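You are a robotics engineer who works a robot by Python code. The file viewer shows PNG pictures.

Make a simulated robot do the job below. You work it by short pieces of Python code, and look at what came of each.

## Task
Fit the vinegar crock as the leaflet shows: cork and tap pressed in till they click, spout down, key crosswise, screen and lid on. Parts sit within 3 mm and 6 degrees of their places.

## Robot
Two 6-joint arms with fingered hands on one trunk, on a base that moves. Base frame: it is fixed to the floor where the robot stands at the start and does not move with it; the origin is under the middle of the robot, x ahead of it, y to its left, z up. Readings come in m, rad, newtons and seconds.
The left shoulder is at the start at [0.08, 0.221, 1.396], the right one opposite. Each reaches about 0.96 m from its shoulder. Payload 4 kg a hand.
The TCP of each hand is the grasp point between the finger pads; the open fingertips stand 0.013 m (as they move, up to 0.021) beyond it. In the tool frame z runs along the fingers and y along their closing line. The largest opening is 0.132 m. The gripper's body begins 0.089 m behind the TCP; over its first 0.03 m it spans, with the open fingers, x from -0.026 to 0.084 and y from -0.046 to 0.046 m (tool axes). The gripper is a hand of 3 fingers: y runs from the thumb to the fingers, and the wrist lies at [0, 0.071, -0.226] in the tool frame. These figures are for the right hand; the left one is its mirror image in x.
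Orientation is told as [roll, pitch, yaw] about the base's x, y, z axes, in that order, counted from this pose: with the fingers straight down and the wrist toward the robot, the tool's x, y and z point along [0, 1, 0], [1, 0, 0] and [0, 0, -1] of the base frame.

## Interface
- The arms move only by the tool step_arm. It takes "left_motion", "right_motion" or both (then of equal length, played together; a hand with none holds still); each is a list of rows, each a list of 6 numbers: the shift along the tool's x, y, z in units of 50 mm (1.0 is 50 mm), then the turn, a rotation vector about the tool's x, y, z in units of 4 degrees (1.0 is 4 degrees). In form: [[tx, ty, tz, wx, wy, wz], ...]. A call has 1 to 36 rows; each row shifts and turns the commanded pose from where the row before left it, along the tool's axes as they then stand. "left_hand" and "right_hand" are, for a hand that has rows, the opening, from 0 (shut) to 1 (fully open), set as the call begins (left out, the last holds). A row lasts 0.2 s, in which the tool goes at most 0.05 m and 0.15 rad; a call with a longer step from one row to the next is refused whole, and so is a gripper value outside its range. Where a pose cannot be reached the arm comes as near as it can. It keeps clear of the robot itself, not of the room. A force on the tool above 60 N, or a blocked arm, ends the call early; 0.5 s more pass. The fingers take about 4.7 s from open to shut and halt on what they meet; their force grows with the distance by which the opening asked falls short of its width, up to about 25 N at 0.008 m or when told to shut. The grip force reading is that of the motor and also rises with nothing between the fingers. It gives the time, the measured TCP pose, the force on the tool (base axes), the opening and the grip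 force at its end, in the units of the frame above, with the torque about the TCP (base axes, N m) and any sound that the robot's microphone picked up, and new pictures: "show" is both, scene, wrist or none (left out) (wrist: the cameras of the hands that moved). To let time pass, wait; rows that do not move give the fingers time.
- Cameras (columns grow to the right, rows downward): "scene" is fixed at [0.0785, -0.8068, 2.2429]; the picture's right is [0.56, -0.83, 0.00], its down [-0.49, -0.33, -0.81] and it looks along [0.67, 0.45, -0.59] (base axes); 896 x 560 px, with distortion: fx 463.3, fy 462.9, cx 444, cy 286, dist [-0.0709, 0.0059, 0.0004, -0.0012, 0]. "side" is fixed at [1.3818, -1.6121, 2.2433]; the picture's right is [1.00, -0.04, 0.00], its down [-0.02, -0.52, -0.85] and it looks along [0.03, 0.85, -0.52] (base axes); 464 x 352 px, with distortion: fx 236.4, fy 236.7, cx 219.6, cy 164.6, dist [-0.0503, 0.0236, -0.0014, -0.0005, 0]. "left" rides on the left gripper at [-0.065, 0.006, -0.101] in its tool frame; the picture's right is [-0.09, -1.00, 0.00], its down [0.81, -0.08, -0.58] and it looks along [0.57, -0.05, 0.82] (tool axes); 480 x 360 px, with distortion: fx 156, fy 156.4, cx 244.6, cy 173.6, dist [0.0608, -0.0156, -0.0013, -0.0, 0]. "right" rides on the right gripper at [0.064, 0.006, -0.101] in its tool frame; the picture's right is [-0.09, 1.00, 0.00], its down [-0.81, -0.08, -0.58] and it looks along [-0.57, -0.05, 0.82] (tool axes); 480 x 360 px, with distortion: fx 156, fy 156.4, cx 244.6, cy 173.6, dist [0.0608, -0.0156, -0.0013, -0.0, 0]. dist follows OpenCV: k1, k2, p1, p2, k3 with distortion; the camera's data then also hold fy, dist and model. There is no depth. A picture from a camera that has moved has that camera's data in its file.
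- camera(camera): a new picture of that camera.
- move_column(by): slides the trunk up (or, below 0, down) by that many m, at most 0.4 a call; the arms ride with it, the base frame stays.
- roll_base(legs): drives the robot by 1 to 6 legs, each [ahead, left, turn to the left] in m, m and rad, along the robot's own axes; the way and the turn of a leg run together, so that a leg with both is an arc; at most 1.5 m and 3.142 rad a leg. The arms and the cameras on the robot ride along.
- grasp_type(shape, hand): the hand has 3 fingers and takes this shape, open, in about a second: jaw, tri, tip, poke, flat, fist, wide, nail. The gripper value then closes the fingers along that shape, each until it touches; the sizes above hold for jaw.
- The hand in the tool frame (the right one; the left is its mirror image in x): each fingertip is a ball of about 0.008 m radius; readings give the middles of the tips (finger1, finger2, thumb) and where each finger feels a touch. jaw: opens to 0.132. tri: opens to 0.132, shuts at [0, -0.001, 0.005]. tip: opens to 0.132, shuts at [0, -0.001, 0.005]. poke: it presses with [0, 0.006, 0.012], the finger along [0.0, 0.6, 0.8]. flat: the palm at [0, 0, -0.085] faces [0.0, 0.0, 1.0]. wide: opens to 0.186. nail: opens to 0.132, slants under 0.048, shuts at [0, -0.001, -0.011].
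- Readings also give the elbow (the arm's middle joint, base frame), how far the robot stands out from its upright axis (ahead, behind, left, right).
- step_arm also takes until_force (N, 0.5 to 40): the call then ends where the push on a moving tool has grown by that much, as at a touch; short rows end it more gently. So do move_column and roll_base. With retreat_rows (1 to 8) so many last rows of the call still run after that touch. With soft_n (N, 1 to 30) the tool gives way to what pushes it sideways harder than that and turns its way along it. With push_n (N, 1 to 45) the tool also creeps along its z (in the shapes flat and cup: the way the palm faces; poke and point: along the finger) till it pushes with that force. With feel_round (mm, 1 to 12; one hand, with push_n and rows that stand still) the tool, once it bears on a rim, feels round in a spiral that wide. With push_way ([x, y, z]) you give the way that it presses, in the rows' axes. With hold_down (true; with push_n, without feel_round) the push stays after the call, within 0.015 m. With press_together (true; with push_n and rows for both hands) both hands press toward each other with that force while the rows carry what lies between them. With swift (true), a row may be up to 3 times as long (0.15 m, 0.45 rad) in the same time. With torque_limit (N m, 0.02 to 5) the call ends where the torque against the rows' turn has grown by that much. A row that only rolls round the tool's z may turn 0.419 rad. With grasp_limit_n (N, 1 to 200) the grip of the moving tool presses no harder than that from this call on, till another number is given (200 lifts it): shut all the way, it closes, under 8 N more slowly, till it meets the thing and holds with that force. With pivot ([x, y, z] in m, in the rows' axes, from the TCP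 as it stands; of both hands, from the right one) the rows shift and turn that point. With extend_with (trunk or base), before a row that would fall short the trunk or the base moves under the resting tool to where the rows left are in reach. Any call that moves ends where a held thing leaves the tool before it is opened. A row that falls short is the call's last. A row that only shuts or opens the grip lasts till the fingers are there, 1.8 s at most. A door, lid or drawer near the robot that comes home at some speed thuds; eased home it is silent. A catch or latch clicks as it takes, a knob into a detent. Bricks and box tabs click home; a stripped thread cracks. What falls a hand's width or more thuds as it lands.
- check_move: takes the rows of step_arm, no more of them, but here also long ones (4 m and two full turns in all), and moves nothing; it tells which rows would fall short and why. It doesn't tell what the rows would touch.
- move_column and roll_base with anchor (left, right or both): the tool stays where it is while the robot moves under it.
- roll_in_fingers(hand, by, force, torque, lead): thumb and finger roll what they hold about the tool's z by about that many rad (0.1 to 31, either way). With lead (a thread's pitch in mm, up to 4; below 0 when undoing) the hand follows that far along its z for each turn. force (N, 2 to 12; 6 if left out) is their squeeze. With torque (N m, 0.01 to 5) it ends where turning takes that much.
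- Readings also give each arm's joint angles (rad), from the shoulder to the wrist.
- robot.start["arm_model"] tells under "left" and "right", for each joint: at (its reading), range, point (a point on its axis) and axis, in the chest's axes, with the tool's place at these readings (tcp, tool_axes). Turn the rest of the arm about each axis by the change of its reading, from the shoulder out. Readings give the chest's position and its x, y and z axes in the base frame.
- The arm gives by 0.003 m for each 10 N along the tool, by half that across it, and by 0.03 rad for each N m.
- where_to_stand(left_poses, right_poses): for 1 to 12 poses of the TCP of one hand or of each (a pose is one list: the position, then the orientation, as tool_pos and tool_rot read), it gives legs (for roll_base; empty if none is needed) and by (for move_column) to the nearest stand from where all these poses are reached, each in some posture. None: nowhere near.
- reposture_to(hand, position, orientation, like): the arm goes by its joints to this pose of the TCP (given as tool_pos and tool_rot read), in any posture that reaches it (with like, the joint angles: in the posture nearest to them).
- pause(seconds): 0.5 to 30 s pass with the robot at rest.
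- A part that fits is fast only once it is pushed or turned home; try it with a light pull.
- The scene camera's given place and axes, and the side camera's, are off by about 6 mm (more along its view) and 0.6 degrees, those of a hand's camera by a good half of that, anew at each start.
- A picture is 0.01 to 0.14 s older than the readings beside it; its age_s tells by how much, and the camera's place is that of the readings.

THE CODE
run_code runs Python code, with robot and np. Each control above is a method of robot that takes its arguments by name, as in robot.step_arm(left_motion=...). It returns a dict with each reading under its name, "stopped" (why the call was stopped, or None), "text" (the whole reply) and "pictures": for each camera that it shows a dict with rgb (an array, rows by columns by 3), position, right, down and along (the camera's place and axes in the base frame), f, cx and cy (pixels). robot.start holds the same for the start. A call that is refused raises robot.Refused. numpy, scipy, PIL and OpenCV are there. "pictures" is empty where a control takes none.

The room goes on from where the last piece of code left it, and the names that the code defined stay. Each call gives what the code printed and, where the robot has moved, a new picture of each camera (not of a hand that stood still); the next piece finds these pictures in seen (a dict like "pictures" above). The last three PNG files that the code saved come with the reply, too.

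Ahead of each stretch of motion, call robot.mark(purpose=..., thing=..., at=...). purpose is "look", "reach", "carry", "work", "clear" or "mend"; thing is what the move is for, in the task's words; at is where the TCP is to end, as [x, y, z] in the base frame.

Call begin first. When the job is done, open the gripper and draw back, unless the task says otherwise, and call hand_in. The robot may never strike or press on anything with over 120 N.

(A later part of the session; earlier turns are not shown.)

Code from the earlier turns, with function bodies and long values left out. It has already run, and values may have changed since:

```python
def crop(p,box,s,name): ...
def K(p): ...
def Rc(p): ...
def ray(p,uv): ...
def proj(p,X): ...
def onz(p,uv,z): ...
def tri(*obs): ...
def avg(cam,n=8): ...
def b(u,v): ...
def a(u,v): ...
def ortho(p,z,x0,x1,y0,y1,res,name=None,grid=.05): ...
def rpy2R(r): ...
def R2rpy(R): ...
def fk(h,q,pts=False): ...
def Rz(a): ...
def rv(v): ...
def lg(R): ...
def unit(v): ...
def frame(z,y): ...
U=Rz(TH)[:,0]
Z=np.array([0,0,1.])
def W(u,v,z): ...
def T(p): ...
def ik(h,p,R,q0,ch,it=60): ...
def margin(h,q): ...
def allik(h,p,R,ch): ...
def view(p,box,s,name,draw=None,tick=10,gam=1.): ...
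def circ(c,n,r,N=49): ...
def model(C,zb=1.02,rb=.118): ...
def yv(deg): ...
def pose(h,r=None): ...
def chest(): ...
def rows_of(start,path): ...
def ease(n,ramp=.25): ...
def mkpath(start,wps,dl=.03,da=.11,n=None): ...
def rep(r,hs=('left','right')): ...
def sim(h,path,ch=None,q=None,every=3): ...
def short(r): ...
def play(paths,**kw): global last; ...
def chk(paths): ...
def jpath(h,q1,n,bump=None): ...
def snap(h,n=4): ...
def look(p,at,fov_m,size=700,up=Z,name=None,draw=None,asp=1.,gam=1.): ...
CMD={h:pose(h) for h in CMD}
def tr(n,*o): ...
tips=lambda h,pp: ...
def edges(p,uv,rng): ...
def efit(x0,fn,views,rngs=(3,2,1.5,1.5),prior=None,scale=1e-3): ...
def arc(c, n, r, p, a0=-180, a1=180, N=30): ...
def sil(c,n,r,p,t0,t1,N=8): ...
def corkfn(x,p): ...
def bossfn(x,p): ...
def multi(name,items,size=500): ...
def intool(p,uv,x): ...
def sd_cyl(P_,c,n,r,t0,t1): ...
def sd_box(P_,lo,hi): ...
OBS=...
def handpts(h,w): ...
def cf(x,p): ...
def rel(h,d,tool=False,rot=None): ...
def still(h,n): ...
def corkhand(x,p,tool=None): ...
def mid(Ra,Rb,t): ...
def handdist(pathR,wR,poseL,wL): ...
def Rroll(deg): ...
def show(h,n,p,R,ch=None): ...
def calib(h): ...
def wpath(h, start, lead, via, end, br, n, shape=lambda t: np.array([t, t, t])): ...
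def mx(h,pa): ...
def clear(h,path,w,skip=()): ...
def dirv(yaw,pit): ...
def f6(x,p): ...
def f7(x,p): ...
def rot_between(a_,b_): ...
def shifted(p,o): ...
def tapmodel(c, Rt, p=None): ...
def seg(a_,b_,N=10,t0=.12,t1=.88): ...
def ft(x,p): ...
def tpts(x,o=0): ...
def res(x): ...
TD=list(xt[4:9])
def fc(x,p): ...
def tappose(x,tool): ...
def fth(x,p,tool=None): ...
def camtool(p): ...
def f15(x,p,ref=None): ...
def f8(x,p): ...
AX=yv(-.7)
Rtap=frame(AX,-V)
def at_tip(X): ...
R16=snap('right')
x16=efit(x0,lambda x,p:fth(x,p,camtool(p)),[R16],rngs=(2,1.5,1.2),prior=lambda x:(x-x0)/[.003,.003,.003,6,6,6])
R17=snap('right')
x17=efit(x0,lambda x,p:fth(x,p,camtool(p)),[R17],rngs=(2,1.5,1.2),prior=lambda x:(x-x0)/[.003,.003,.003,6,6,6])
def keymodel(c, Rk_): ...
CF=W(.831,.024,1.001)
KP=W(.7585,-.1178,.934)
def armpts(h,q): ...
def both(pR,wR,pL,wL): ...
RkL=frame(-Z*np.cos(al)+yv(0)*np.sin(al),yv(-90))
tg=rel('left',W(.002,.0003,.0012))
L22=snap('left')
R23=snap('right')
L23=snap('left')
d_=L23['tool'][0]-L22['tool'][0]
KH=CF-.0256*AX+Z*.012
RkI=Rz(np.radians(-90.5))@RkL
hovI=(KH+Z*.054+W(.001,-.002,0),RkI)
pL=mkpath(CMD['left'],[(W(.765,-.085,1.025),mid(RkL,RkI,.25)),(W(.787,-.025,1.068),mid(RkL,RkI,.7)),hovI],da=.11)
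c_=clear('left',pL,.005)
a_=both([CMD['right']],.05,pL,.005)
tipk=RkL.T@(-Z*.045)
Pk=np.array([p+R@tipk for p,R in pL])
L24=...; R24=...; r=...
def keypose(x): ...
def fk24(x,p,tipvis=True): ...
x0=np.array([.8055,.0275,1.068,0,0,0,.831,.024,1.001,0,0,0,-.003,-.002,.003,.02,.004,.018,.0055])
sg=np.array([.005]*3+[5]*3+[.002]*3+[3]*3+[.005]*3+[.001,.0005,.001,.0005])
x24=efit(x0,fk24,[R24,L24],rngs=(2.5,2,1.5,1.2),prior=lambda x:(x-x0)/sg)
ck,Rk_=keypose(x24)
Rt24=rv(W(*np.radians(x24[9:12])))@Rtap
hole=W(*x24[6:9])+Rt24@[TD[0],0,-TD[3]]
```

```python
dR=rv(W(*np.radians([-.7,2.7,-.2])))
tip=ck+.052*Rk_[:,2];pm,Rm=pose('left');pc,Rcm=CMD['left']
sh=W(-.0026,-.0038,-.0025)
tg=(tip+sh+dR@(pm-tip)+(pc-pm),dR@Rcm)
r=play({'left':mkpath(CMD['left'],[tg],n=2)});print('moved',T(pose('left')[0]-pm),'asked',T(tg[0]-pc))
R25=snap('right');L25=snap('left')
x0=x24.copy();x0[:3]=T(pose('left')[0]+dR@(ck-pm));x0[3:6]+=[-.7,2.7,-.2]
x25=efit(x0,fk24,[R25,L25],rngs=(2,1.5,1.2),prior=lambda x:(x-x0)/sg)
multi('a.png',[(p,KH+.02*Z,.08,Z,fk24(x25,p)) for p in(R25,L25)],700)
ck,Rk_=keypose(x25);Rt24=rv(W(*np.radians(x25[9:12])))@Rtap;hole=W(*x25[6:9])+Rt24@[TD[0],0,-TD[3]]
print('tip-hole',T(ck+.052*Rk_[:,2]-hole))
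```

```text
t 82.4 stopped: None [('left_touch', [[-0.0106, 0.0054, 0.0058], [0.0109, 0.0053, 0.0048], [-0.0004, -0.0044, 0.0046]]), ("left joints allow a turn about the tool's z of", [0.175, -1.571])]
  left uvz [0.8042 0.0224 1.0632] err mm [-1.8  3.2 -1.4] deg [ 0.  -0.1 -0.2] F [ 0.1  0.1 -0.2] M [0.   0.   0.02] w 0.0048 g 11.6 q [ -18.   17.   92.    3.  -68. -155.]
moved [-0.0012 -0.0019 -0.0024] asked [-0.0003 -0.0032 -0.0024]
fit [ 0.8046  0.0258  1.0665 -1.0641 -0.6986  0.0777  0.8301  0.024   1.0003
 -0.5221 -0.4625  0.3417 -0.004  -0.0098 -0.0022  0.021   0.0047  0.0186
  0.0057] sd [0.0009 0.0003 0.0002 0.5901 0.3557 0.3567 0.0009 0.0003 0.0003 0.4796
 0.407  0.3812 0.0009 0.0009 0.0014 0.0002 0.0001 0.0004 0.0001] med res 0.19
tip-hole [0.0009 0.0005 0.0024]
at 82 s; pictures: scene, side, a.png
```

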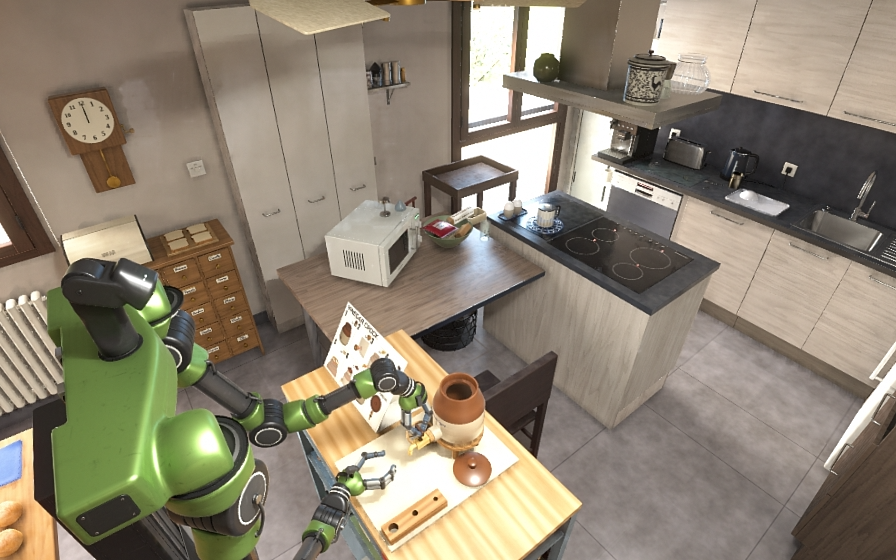

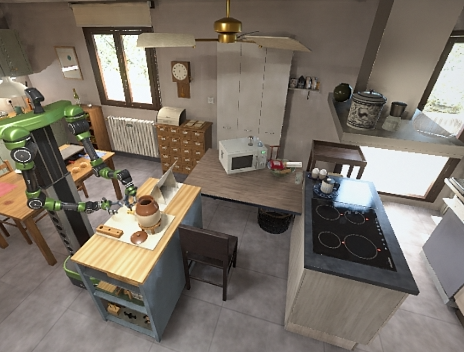

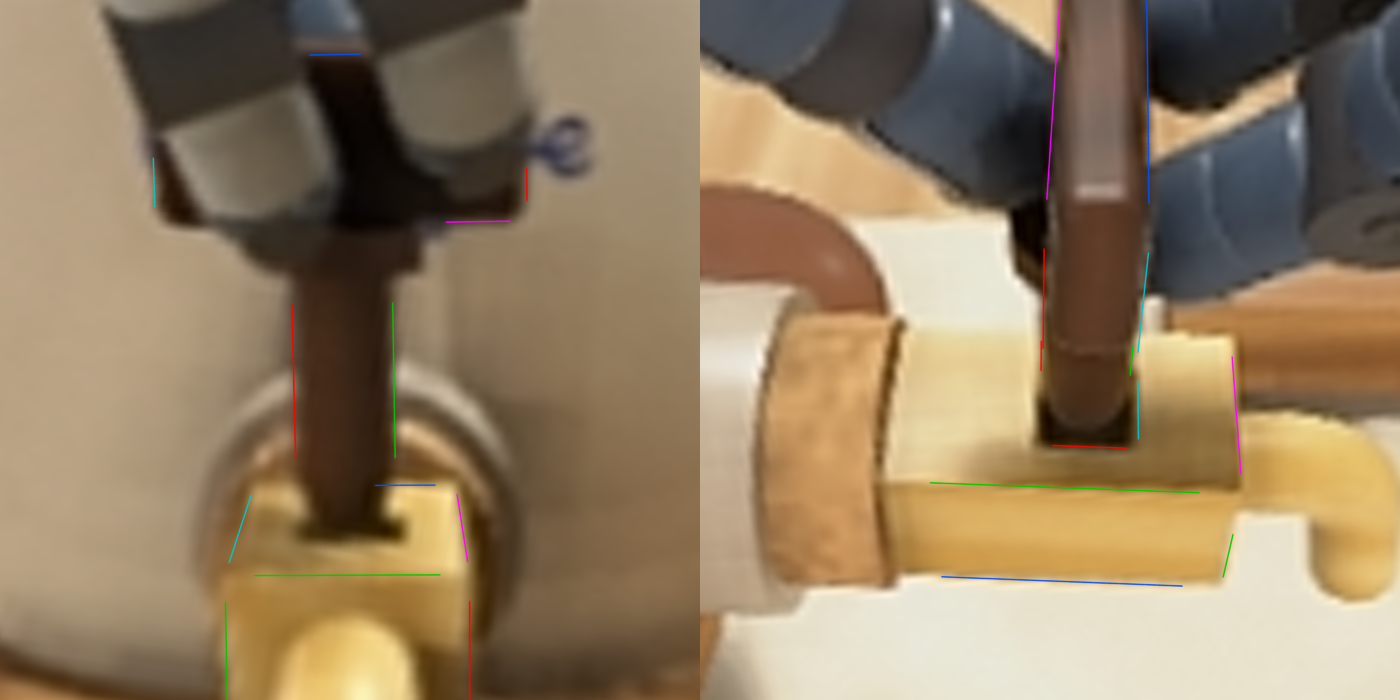

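```python
pm,Rm=pose('left');pc,Rcm=CMD['left']
ss=list(np.arange(.003,.0271,.003))+[.029,.0305,.032,.033]
path=[(pc+W(-.0002,-.0004-.025*s,-s),Rcm) for s in ss]
robot.mark(purpose='carry',thing='key',at=(pm-Z*.03).tolist())
r=play({'left':path},until_force=3);print('moved',T(pose('left')[0]-pm),r.get('left_touch'))
R26=snap('right');L26=snap('left')
multi('a.png',[(p,KH+.01*Z,.08,Z,[]) for p in(R26,L26)],700)
```

```text
t 85.6 stopped: stopped in row 13 (left hand): the force on the tool changed by as much as was asked; the commanded pose now lies on the row's line, as far along as the tool got [('left_touch', [[-0.0096, 0.0061, 0.0078], [0.0113, 0.0038, 0.0058], [-0.0001, -0.0046, 0.0035]]), ("left joints allow a turn about the tool's z of", [0.175, -1.745]), ('heard', 'pop'), ('stopped in row 13 (left hand)', "the force on the tool changed by as much as was asked; the commanded pose now lies on the row's line, as far along as the tool got")]
  left uvz [0.8053 0.0191 1.0319] err mm [-0.6  1.2  0.3] deg [ 0.1  0.1 -0.3] F [-0.   1.3  0.8] M [ 0.04  0.03 -0.02] w 0.0047 g 12.3 q [ -18.   16.   88.    3.  -63. -156.]
moved [ 0.001  -0.0032 -0.0313] [[-0.0096, 0.0061, 0.0078], [0.0113, 0.0038, 0.0058], [-0.0001, -0.0046, 0.0035]]
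at 86 s; pictures: scene, left, side, a.png
```

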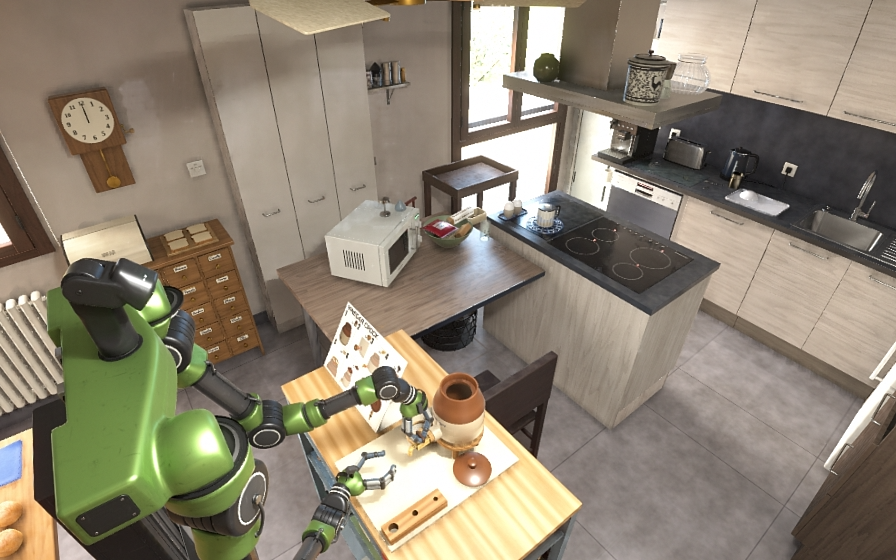

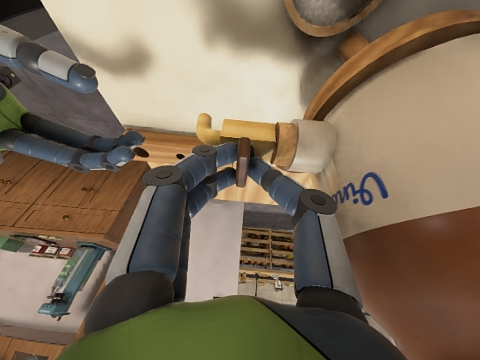

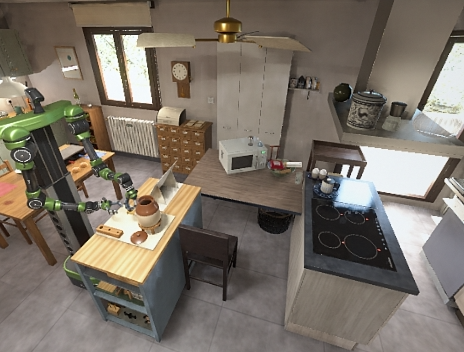

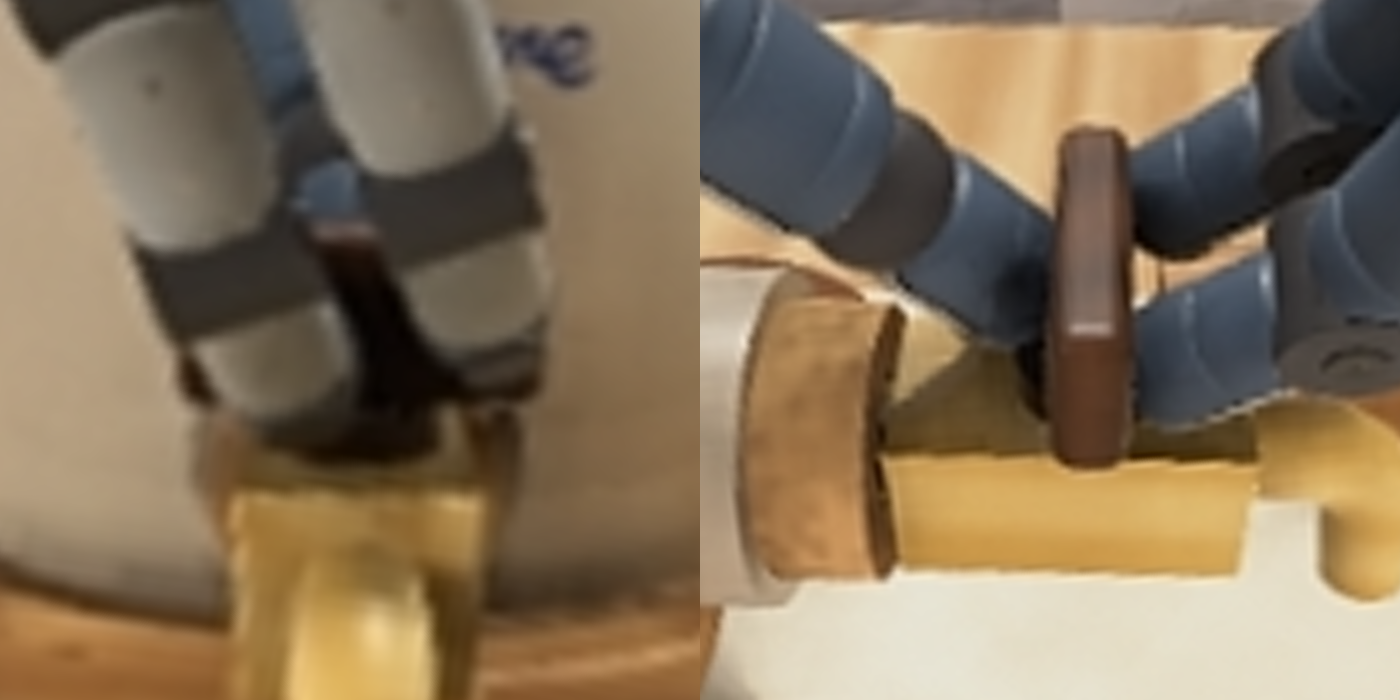

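```python
print(r['text'])
R26b=dict(R26);
for k in('position','right','down','along'): R26b[k]=R25[k]
multi('a.png',[(p,KH-.01*Z,.1,Z,tapmodel(CF,Rtap)) for p in(R25,R26b)],700)
multi('b.png',[(p,CF+W(-.015,-.01,-.002),.09,Z,[]) for p in(L25,L26)],700)
def ftap(x,p):
    ct=W(*x[:3]);Rt=rv(W(*np.radians(x[3:6])))@Rtap;hx,hy,Lb,zk,k=TD
    g=lambda L:np.array(L)@Rt.T+ct
    return [g(seg([hx,hy,-Lb],[hx,-hy,-Lb],14)),g(seg([hx,hy,-Lb],[-hx,hy,-Lb],12)),g(seg([hx,-hy,-Lb],[-hx,-hy,-Lb],12))]
d=np.abs(R26['rgb'].astype(int)-R25['rgb'].astype(int)).clip(0,85)*3
crop(d.astype(np.uint8),(190,60,290,170),7,'c.png')
```

```text
time_s: 85.6
left_tool_pos: [0.7676, -0.2441, 1.0319]
left_tool_rot: [0.326, -0.048, 2.792]
left_ft_force: [0.4, 1.2, 0.8]
left_ft_torque: [0.05, 0.01, -0.02]
left_gripper_width: 0.0047
left_finger_force: 12.3
left_shape: jaw
left_fingertips: [[-0.0129, 0.0097, 0.006], [0.012, 0.0099, 0.0048], [0.0003, -0.0108, 0.0044]]
left_touch: [[-0.0096, 0.0061, 0.0078], [0.0113, 0.0038, 0.0058], [-0.0001, -0.0046, 0.0035]]
left_joint angles: [-0.316, 0.286, 0.0, 1.536, 0.054, -1.108, -2.714]
left_elbow: [0.4608, 0.0553, 1.1998]
right_tool_pos: [0.6542, -0.198, 0.9963]
right_tool_rot: [1.55, 0.035, -1.945]
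right_ft_force: [0.0, 0.5, 0.4]
right_ft_torque: [0.0, -0.02, 0.0]
right_gripper_width: 0.0488
right_finger_force: 0.1
right_shape: jaw
right_fingertips: [[0.0122, 0.0309, 0.0051], [-0.0121, 0.0322, 0.0041], [0.001, -0.0328, 0.0039]]
right_joint angles: [-0.757, -0.262, 0.0, 1.398, 0.211, 0.45, 1.419]
right_elbow: [0.1499, -0.2989, 1.1808]
left joints allow a turn about the tool's z of: [0.175, -1.745]
trunk travel left (down, up): [-0.803, 0.037]
robot x, y, heading: [0.203, -0.041, -0.345]
stands out: [0.66, 0.29, 0.311, 0.343]
chest position: [0.2048, -0.0403, 1.5503]
chest axes: [[0.9421, -0.3352, -0.0018], [0.3352, 0.9421, 0.0002], [0.0016, -0.0008, 1.0]]
heard: pop
stopped in row 13 (left hand): the force on the tool changed by as much as was asked; the commanded pose now lies on the row's line, as far along as the tool got
at 86 s; pictures: a.png, b.png, c.png
```

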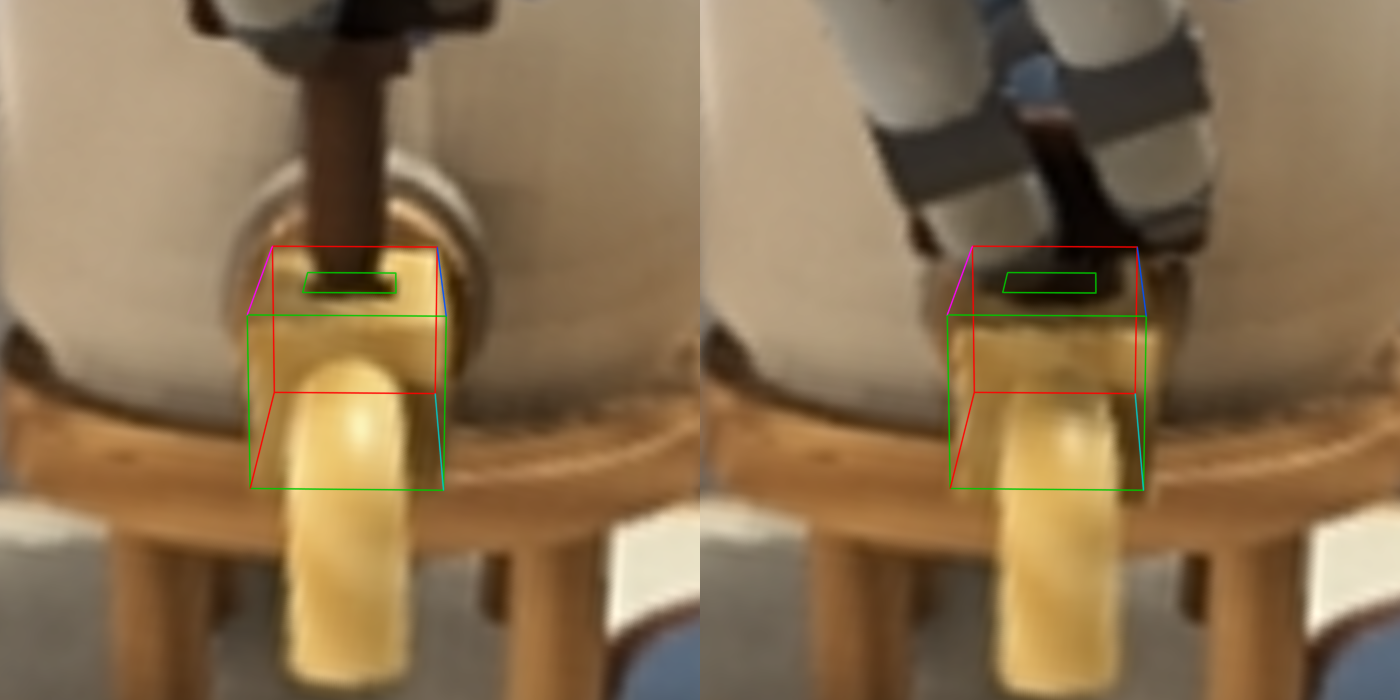

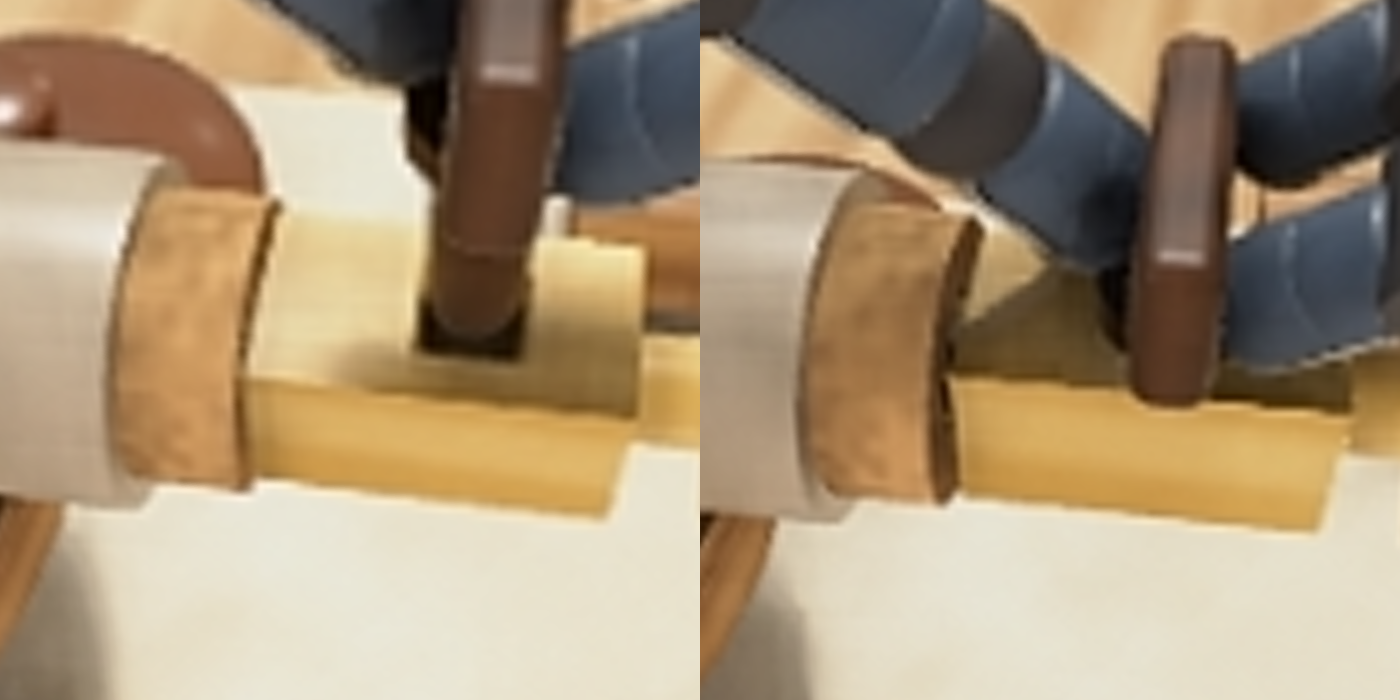

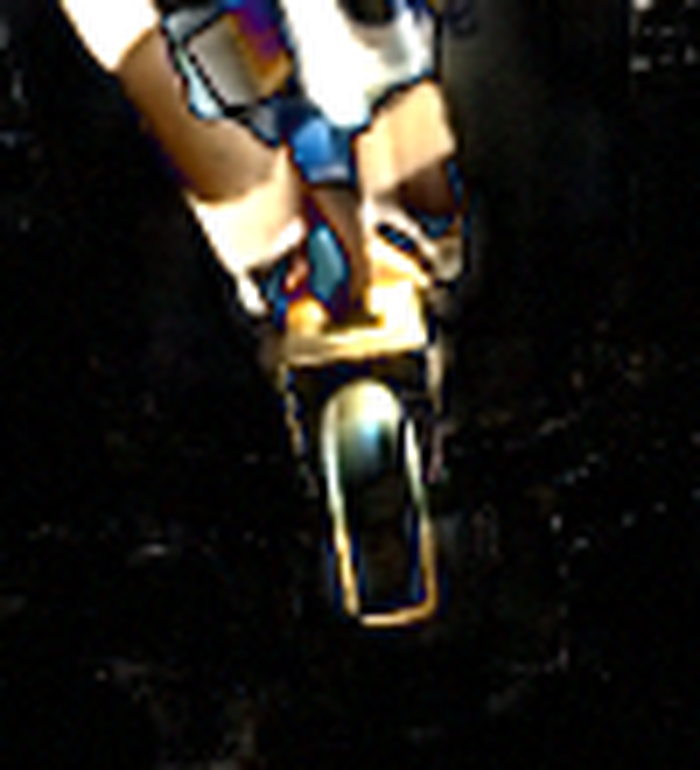

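```python
keyseat=pose('left')
upL=rel('left',Z*.042+W(0,.0015,0))
pLu=mkpath(CMD['left'],[rel('left',Z*.004+W(0,.0012,0)),upL],n=8)
Rgrip=R16['tool'][1]
tgR=(W(.8030,.0230,1.0000),Rgrip)
pRf=mkpath(CMD['right'],[tgR],n=7)
a_=both(pRf,.048,[upL],.005)
if a_>.015:
    robot.mark(purpose='mend',thing='key',at=upL[0].tolist())
    r=play({'left':pLu});print(r.get('left_touch'))
    R27=snap('right');L27=snap('left')
    R27b=dict(R27)
    for k in('position','right','down','along'): R27b[k]=R25[k]
    multi('a.png',[(R27b,KH-.0*Z,.1,Z,tapmodel(CF,Rtap)),(L27,CF+W(-.015,-.01,-.002),.09,Z,[])],700)
    chk({'right':pRf})
```

```text
arms apart 49 row 6 (2, 0)
t 87.6 stopped: None [('left_touch', [[-0.0099, 0.0064, 0.0075], [0.0109, 0.0044, 0.0049], [0.0011, -0.0062, 0.0039]]), ("left joints allow a turn about the tool's z of", [0.175, -1.571])]
  left uvz [0.8041 0.0201 1.0722] err mm [-1.2 -0.5 -1.7] deg [-0.  -0.2  0.1] F [ 0.2  0.1 -0.4] M [0.01 0.   0.03] w 0.0046 g 12.2 q [ -18.   17.   94.    3.  -70. -155.]
[[-0.0099, 0.0064, 0.0075], [0.0109, 0.0044, 0.0049], [0.0011, -0.0062, 0.0039]]
check: every row is in reach
at 88 s; pictures: scene, left, side, a.png
```

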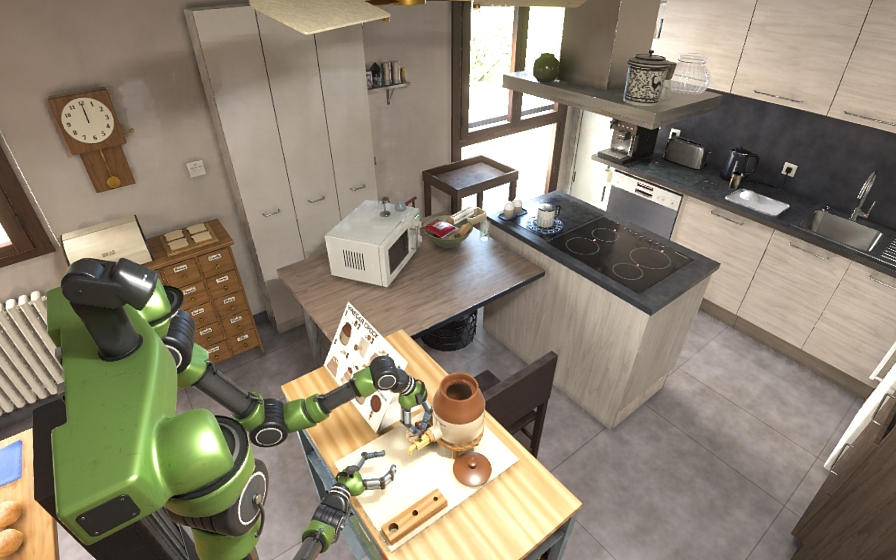

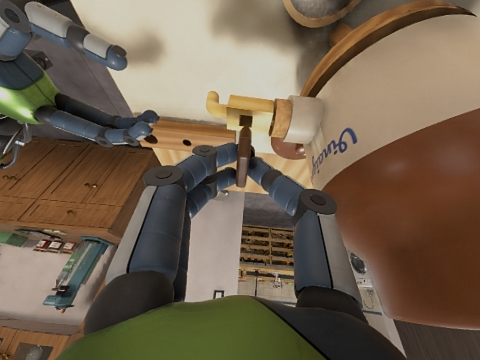

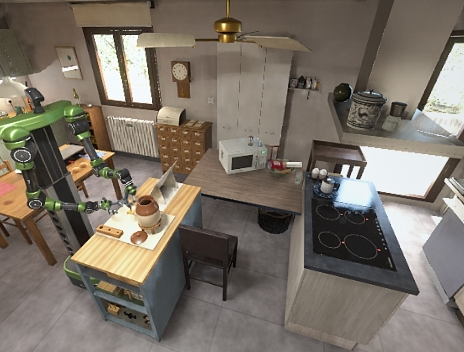

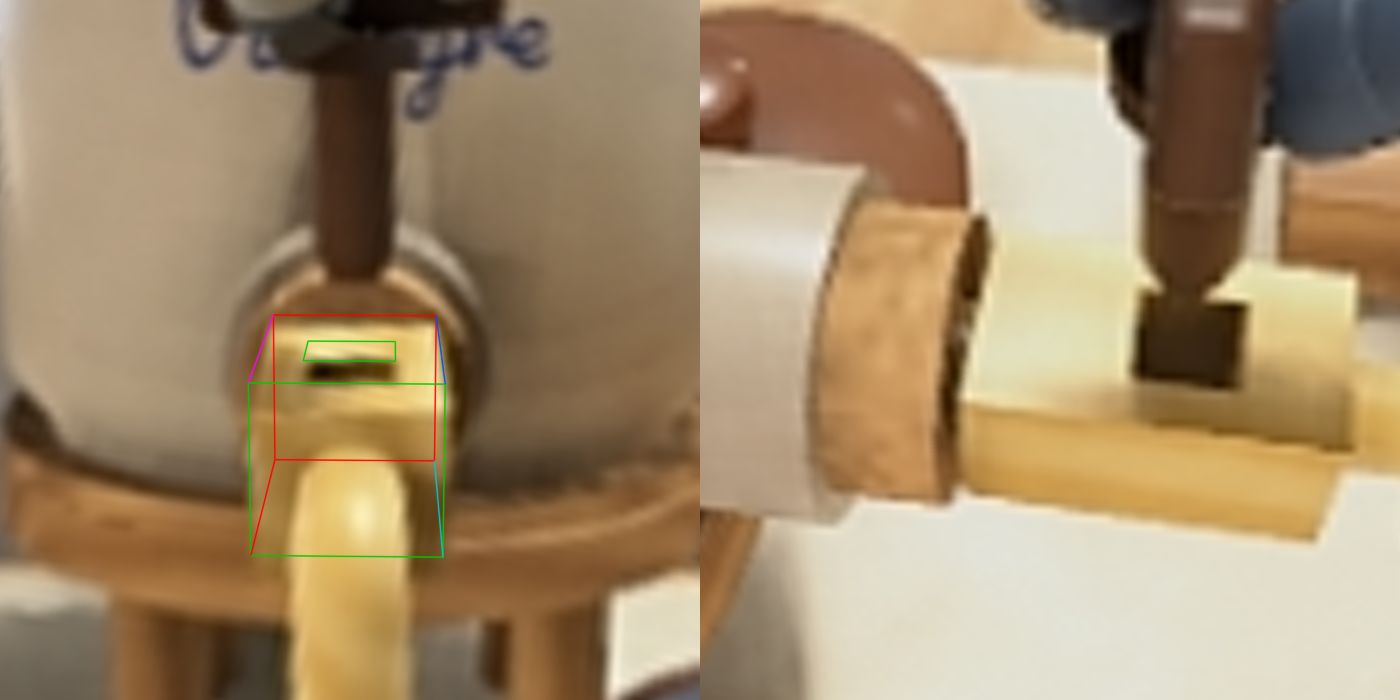

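```python
tgR=(W(.8005,.0228,1.0000),Rgrip)
robot.mark(purpose='mend',thing='tap',at=W(.806,.023,1.0).tolist())
r=play({'right':mkpath(CMD['right'],[tgR],n=8)},right_hand=.042/.132)
R28=snap('right');L28=snap('left')
x0=np.r_[x16[:3]+[-.0005,0,.001],x16[3:6]];x28=efit(x0,lambda x,p:fth(x,p,camtool(p)),[R28],rngs=(3,2,1.5,1.2),prior=lambda x:(x-x0)/[.003,.003,.003,6,6,6])
print('rot err',np.degrees(T(lg(tappose(x28,camtool(R28))[1]@Rtap.T))))
multi('a.png',[(R28,CF-.02*AX,.08,Z,fth(x28,R28,camtool(R28))),(L28,CF+W(-.02,-.01,-.002),.1,Z,[])],650)
```

```text
t 90.5 stopped: None [('left_touch', [[-0.0097, 0.0063, 0.0076], [0.0122, 0.0041, 0.0052], [0.0, -0.005, 0.0039]]), ("right joints allow a turn about the tool's z of", [1.571, -0.349])]
  right uvz [0.8038 0.0226 1.0006] err mm [ 3.3 -0.2  0.6] deg [ 0.5 -0.1  0.1] F [-1.1  0.1  0. ] M [-0.04  0.03  0.  ] w 0.0414 g 0.0 q [-29.  -1.  67. -23.  26. 113.]
fit [ 0.0002 -0.002   0.0261  2.3375  4.2653 -2.2082] sd [0.0003 0.0003 0.0004 0.444  0.3781 0.6155] med res 0.19
rot err [-0.2642 -3.1084  0.5659]
at 91 s; pictures: scene, right, side, a.png
```

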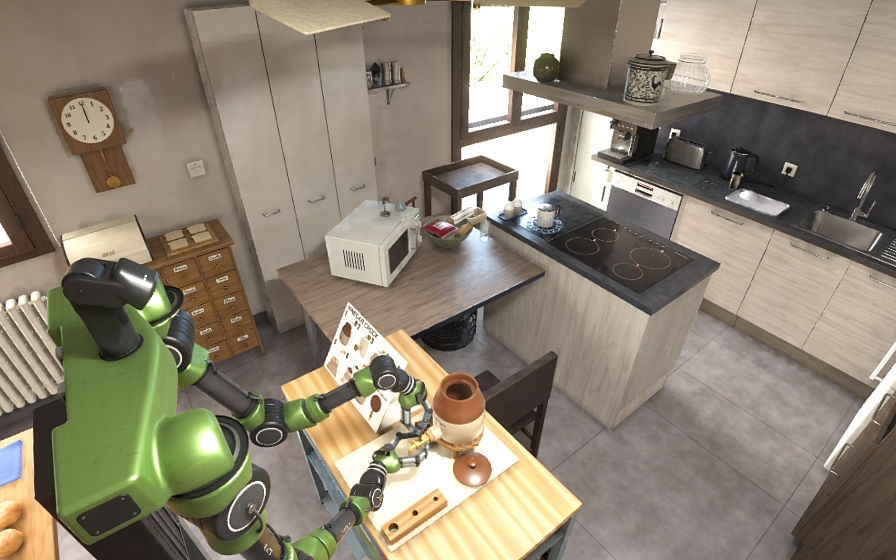

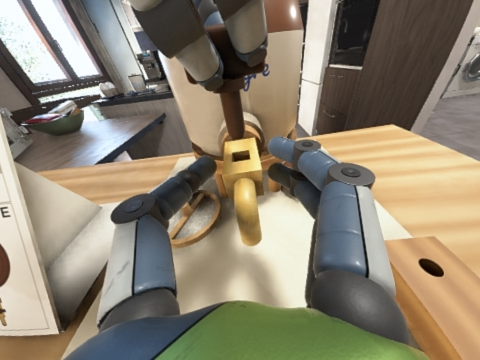

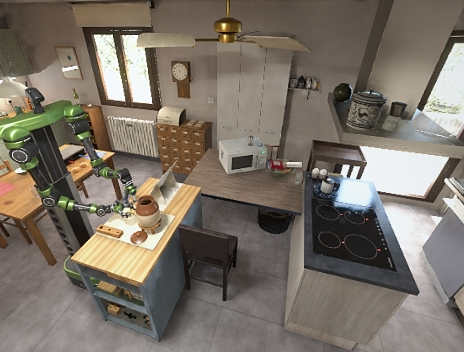

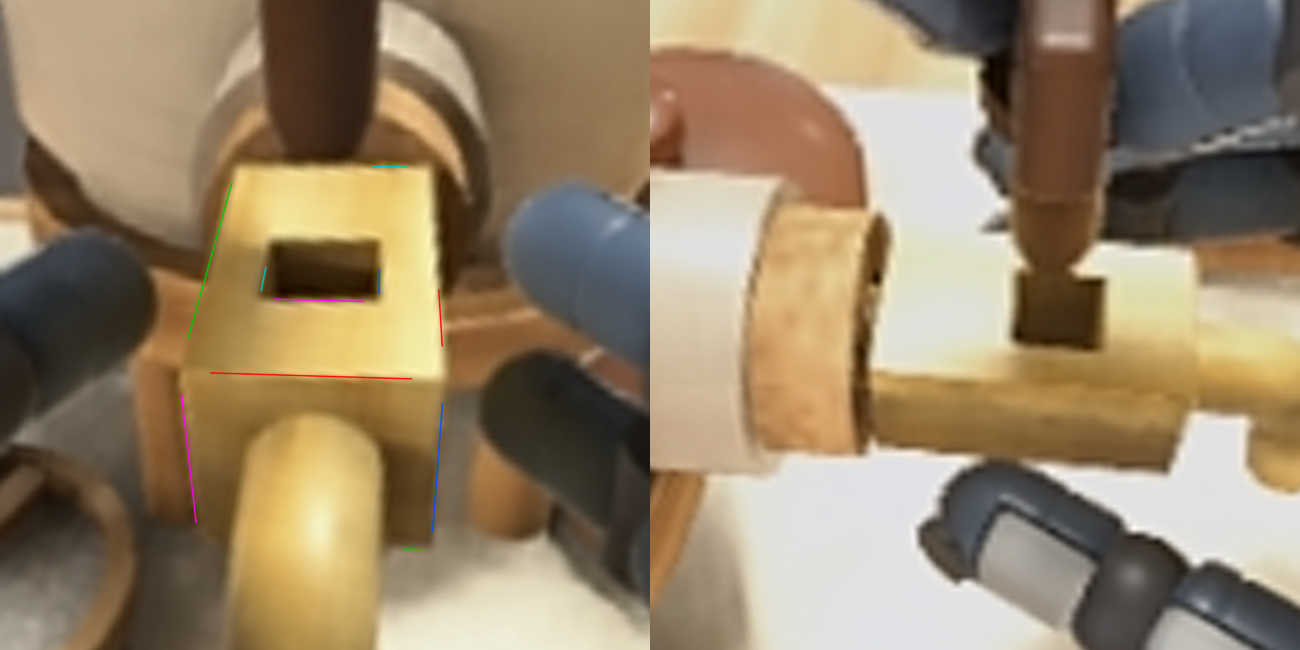

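```python
tg=rel('right',W(0,0,-.0016))
r=play({'right':[tg]*7},right_hand=0.,grasp_limit_n=20);print(r.get('right_touch'),r['right_fingertips'])
R29=snap('right')
x0=x28.copy();x0[0]+=.002;x29=efit(x0,lambda x,p:fth(x,p,camtool(p)),[R29],rngs=(3,2,1.5,1.2),prior=lambda x:(x-x0)/[.003,.003,.003,6,6,6])
c29,Rt29=tappose(x29,pose('right'));c16,Rt16=tappose(x17,R17['tool'])
print('rot err',np.degrees(T(lg(Rt29@Rtap.T))),'shoulder',T(c29),'seated was',T(c16))
multi('a.png',[(R29,CF-.02*AX,.08,Z,fth(x29,R29,camtool(R29)))],650)
```

```text
t 92.0 stopped: None [('left_mean force', [0.09, -0.28, -0.23]), ('left_touch', [[-0.0093, 0.0055, 0.0081], [0.0118, 0.0041, 0.0053], [0.0002, -0.0055, 0.0044]]), ('right_mean force', [-0.12, -0.69, -0.02]), ('right_touch', [[0.0124, 0.0143, 0.0052], [-0.0109, 0.0141, 0.0054], [-0.0003, -0.0124, 0.0032]]), ("right joints allow a turn about the tool's z of", [1.571, -0.349])]
  right uvz [0.8054 0.0227 1.0001] err mm [ 4.9 -0.1  1.7] deg [ 0.5 -0.1  0.1] F [ 0.3 -1.3  0.5] M [-0.02  0.03 -0.05] w 0.0237 g 20.0 q [-29.  -1.  67. -22.  26. 112.]
[[0.0124, 0.0143, 0.0052], [-0.0109, 0.0141, 0.0054], [-0.0003, -0.0124, 0.0032]] [[0.0128, 0.0185, 0.0044], [-0.0119, 0.0192, 0.0053], [-0.0001, -0.018, 0.0026]]
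fit [ 0.002  -0.0017  0.0244  2.6634  3.8974  1.2214] sd [0.0003 0.0003 0.0004 0.3924 0.383  0.6461] med res 0.13
rot err [ 3.1767 -2.8403  0.8633] shoulder [0.8298 0.0234 1.0016] seated was [0.8313 0.0239 1.0018]
at 92 s; pictures: scene, right, side, a.png
```

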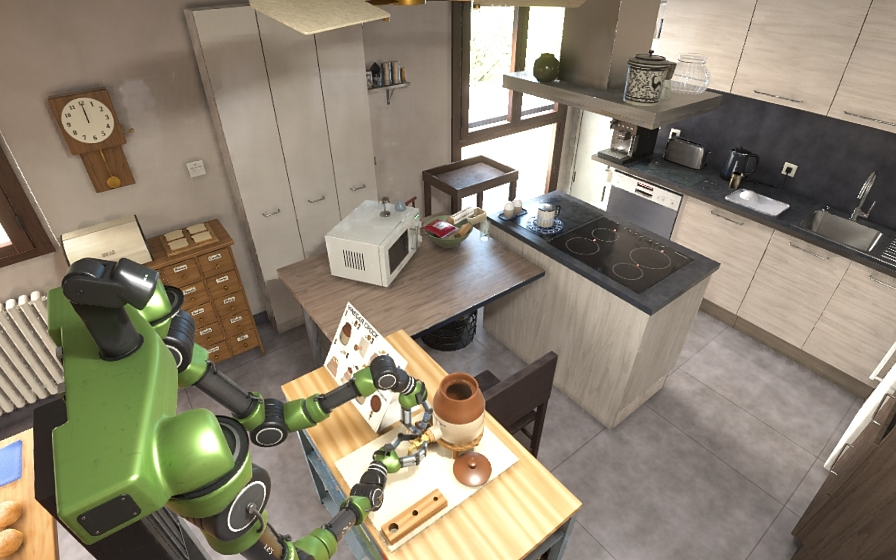

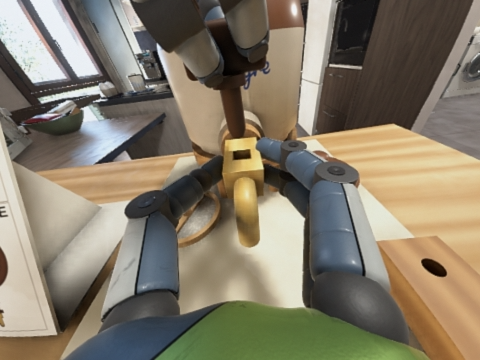

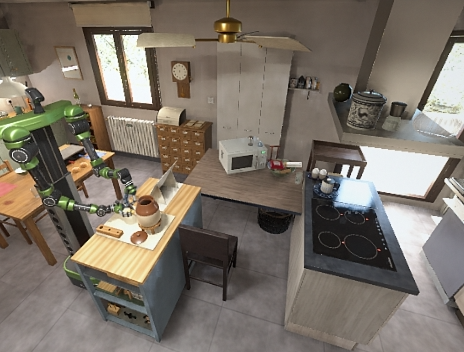

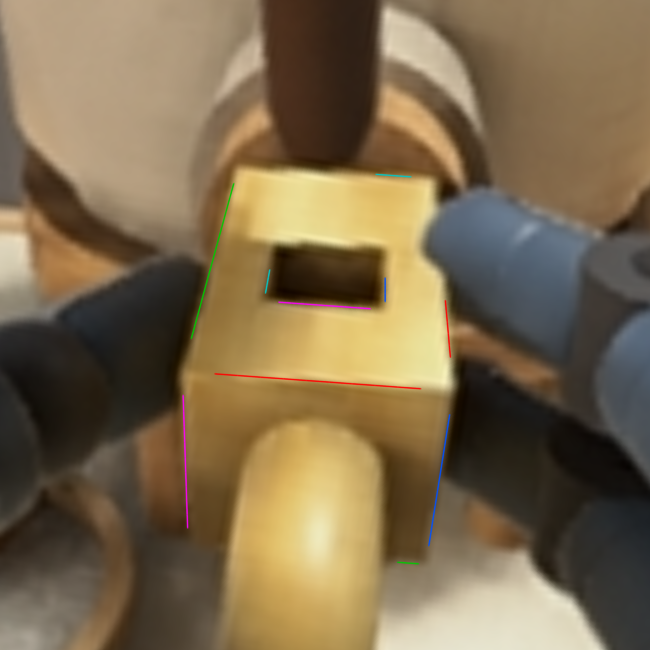

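```python
dR=rv(W(*np.radians([-3.0,2.2,-.4])));pm,Rm=pose('right');pc,Rcm=CMD['right']
tg=(c29-AX*.004+W(0,0,.0002)+dR@(pm-c29)+(pc-pm),dR@Rcm)
robot.mark(purpose='mend',thing='tap',at=W(.806,.023,1.0).tolist())
r=play({'right':mkpath(CMD['right'],[tg],n=3)})
R30=snap('right');L30=snap('left')
x0=x29.copy();x30=efit(x0,lambda x,p:fth(x,p,camtool(p)),[R30],rngs=(2,1.5,1.2),prior=lambda x:(x-x0)/[.003,.003,.003,6,6,6])
c30,Rt30=tappose(x30,pose('right'))
print('rot err',np.degrees(T(lg(Rt30@Rtap.T))),'shoulder',T(c30),'seated was',T(c16))
multi('a.png',[(R30,CF-.02*AX,.08,Z,fth(x30,R30,camtool(R30))),(L30,CF+W(-.02,-.01,-.002),.1,Z,[])],650)
```

```text
t 93.2 stopped: None [('left_touch', [[-0.0104, 0.0058, 0.0079], [0.0119, 0.0031, 0.0049], [-0.0002, -0.005, 0.0042]]), ('right_touch', [[0.0126, 0.0139, 0.0053], [-0.0107, 0.0139, 0.0054], [0.0001, -0.012, 0.0034]]), ("right joints allow a turn about the tool's z of", [2.094, -0.175])]
  right uvz [0.8003 0.0237 1.0004] err mm [3.8 0.8 0.8] deg [ 0.3 -0.2  0. ] F [ 0.3 -1.6 -0.4] M [-0.01  0.05 -0.01] w 0.0229 g 20.0 q [-29.  -2.  71. -25.  20. 114.]
fit [ 0.0022 -0.0019  0.0243  2.8442  4.0087  0.6911] sd [0.0003 0.0003 0.0004 0.3798 0.3591 0.5492] med res 0.18
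rot err [-0.5749 -0.8195  0.6349] shoulder [0.8247 0.0245 1.0012] seated was [0.8313 0.0239 1.0018]
at 93 s; pictures: scene, right, side, a.png
```

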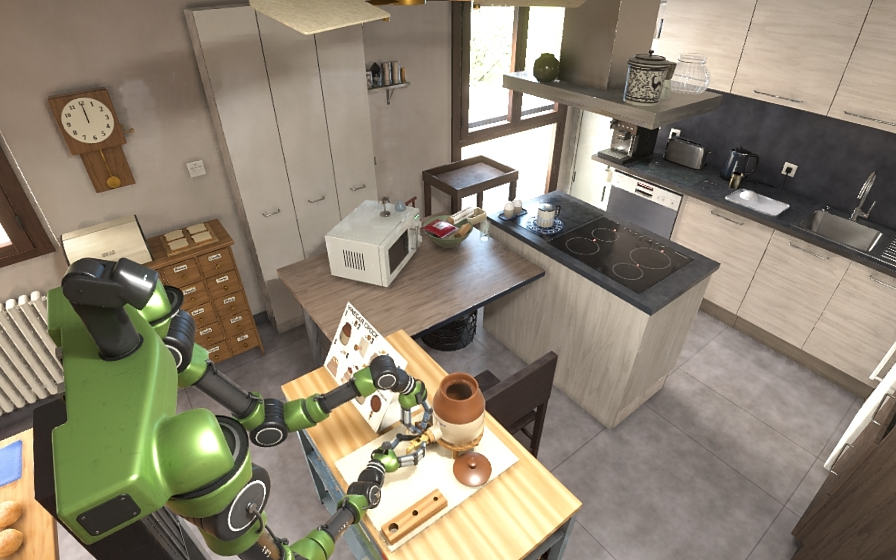

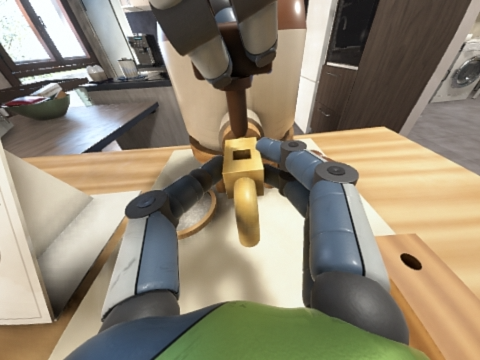

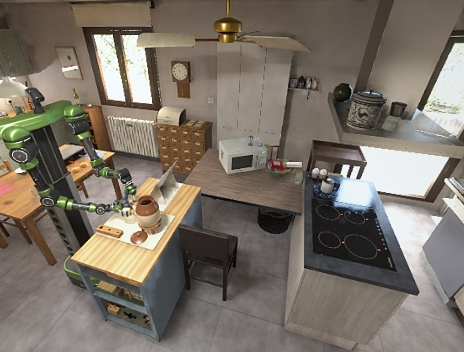

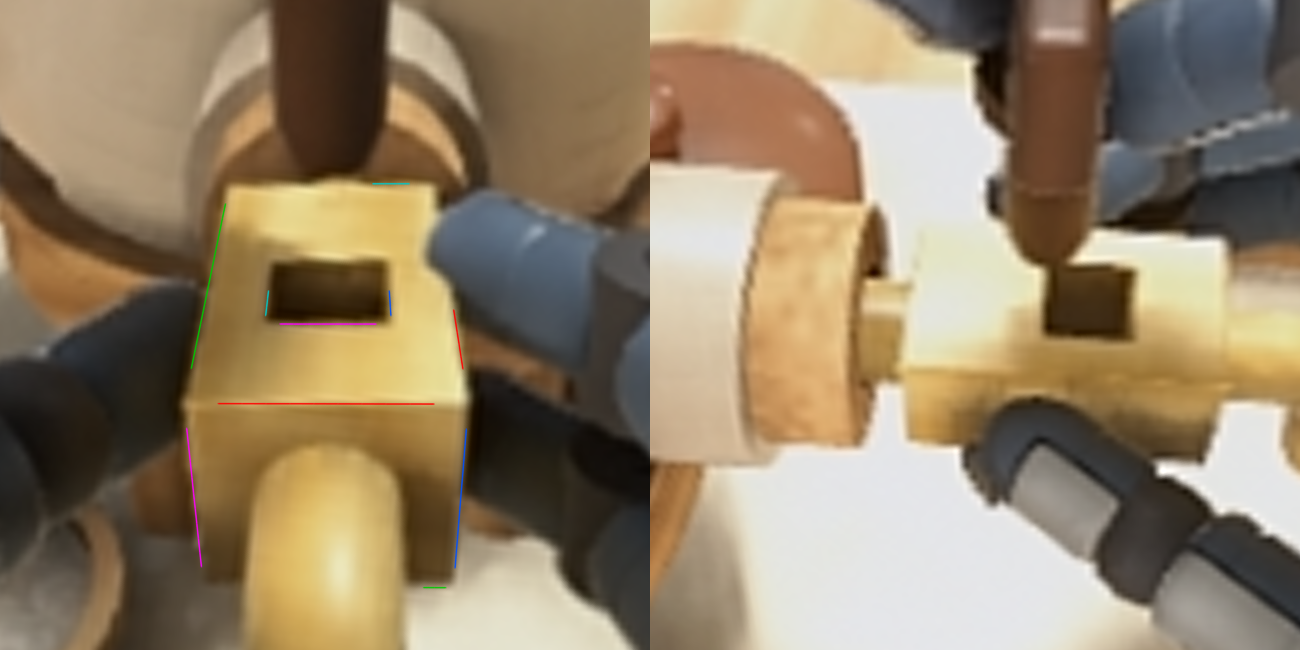

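```python
pc,Rcm=CMD['right'];pm=pose('right')[0]
ss=[.002,.004]+list(np.arange(.0052,.0165,.0008))
path=[(pc+AX*s+W(0,-.0008,.0003)*min(1,s/.004),Rcm) for s in ss]
robot.mark(purpose='mend',thing='tap',at=(pm+AX*.0066).tolist())
r=play({'right':path},until_force=13);print(r.get('right_touch'))
print('travel',(pose('right')[0]-pm)@AX)
R31=snap('right');L31=snap('left')
x0=x30.copy();x31=efit(x0,lambda x,p:fth(x,p,camtool(p)),[R31],rngs=(2,1.5,1.2),prior=lambda x:(x-x0)/[.003,.003,.003,6,6,6])
c31,Rt31=tappose(x31,pose('right'))
print('rot err',np.degrees(T(lg(Rt31@Rtap.T))),'shoulder',T(c31),'seated was',T(c16))
multi('a.png',[(R31,CF-.02*AX,.08,Z,fth(x31,R31,camtool(R31))),(L31,CF+W(-.02,-.01,-.002),.1,Z,[])],650)
```

```text
t 97.0 stopped: stopped in row 17 (right hand): the force on the tool changed by as much as was asked; the commanded pose now lies on the row's line, as far along as the tool got [('left_touch', [[-0.0103, 0.0069, 0.0078], [0.0124, 0.0044, 0.0046], [-0.0001, -0.0052, 0.0044]]), ('right_touch', [[0.0109, 0.013, 0.0047], [-0.0112, 0.0131, 0.0043], [0.0001, -0.0133, 0.0026]]), ("right joints allow a turn about the tool's z of", [1.92, -0.175]), ('heard', 'snap'), ('stopped in row 17 (right hand)', "the force on the tool changed by as much as was asked; the commanded pose now lies on the row's line, as far along as the tool got")]
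  right uvz [0.8076 0.0219 1.    ] err mm [-5.3 -0.1  0.1] deg [ 0.4 -0.2  0.2] F [-5.3  1.1  0.4] M [0.01 0.   0.02] w 0.0233 g 19.7 q [-28.  -1.  70. -28.  20. 117.]
[[0.0109, 0.013, 0.0047], [-0.0112, 0.0131, 0.0043], [0.0001, -0.0133, 0.0026]]
travel 0.007313354991850551
fit [ 0.0022 -0.0022  0.0235  2.6733  4.0772  1.3701] sd [0.0003 0.0003 0.0003 0.3896 0.3266 0.5119] med res 0.11
rot err [ 0.2152 -0.8601  0.6158] shoulder [0.8312 0.023  1.0009] seated was [0.8313 0.0239 1.0018]
at 97 s; pictures: scene, right, side, a.png
```

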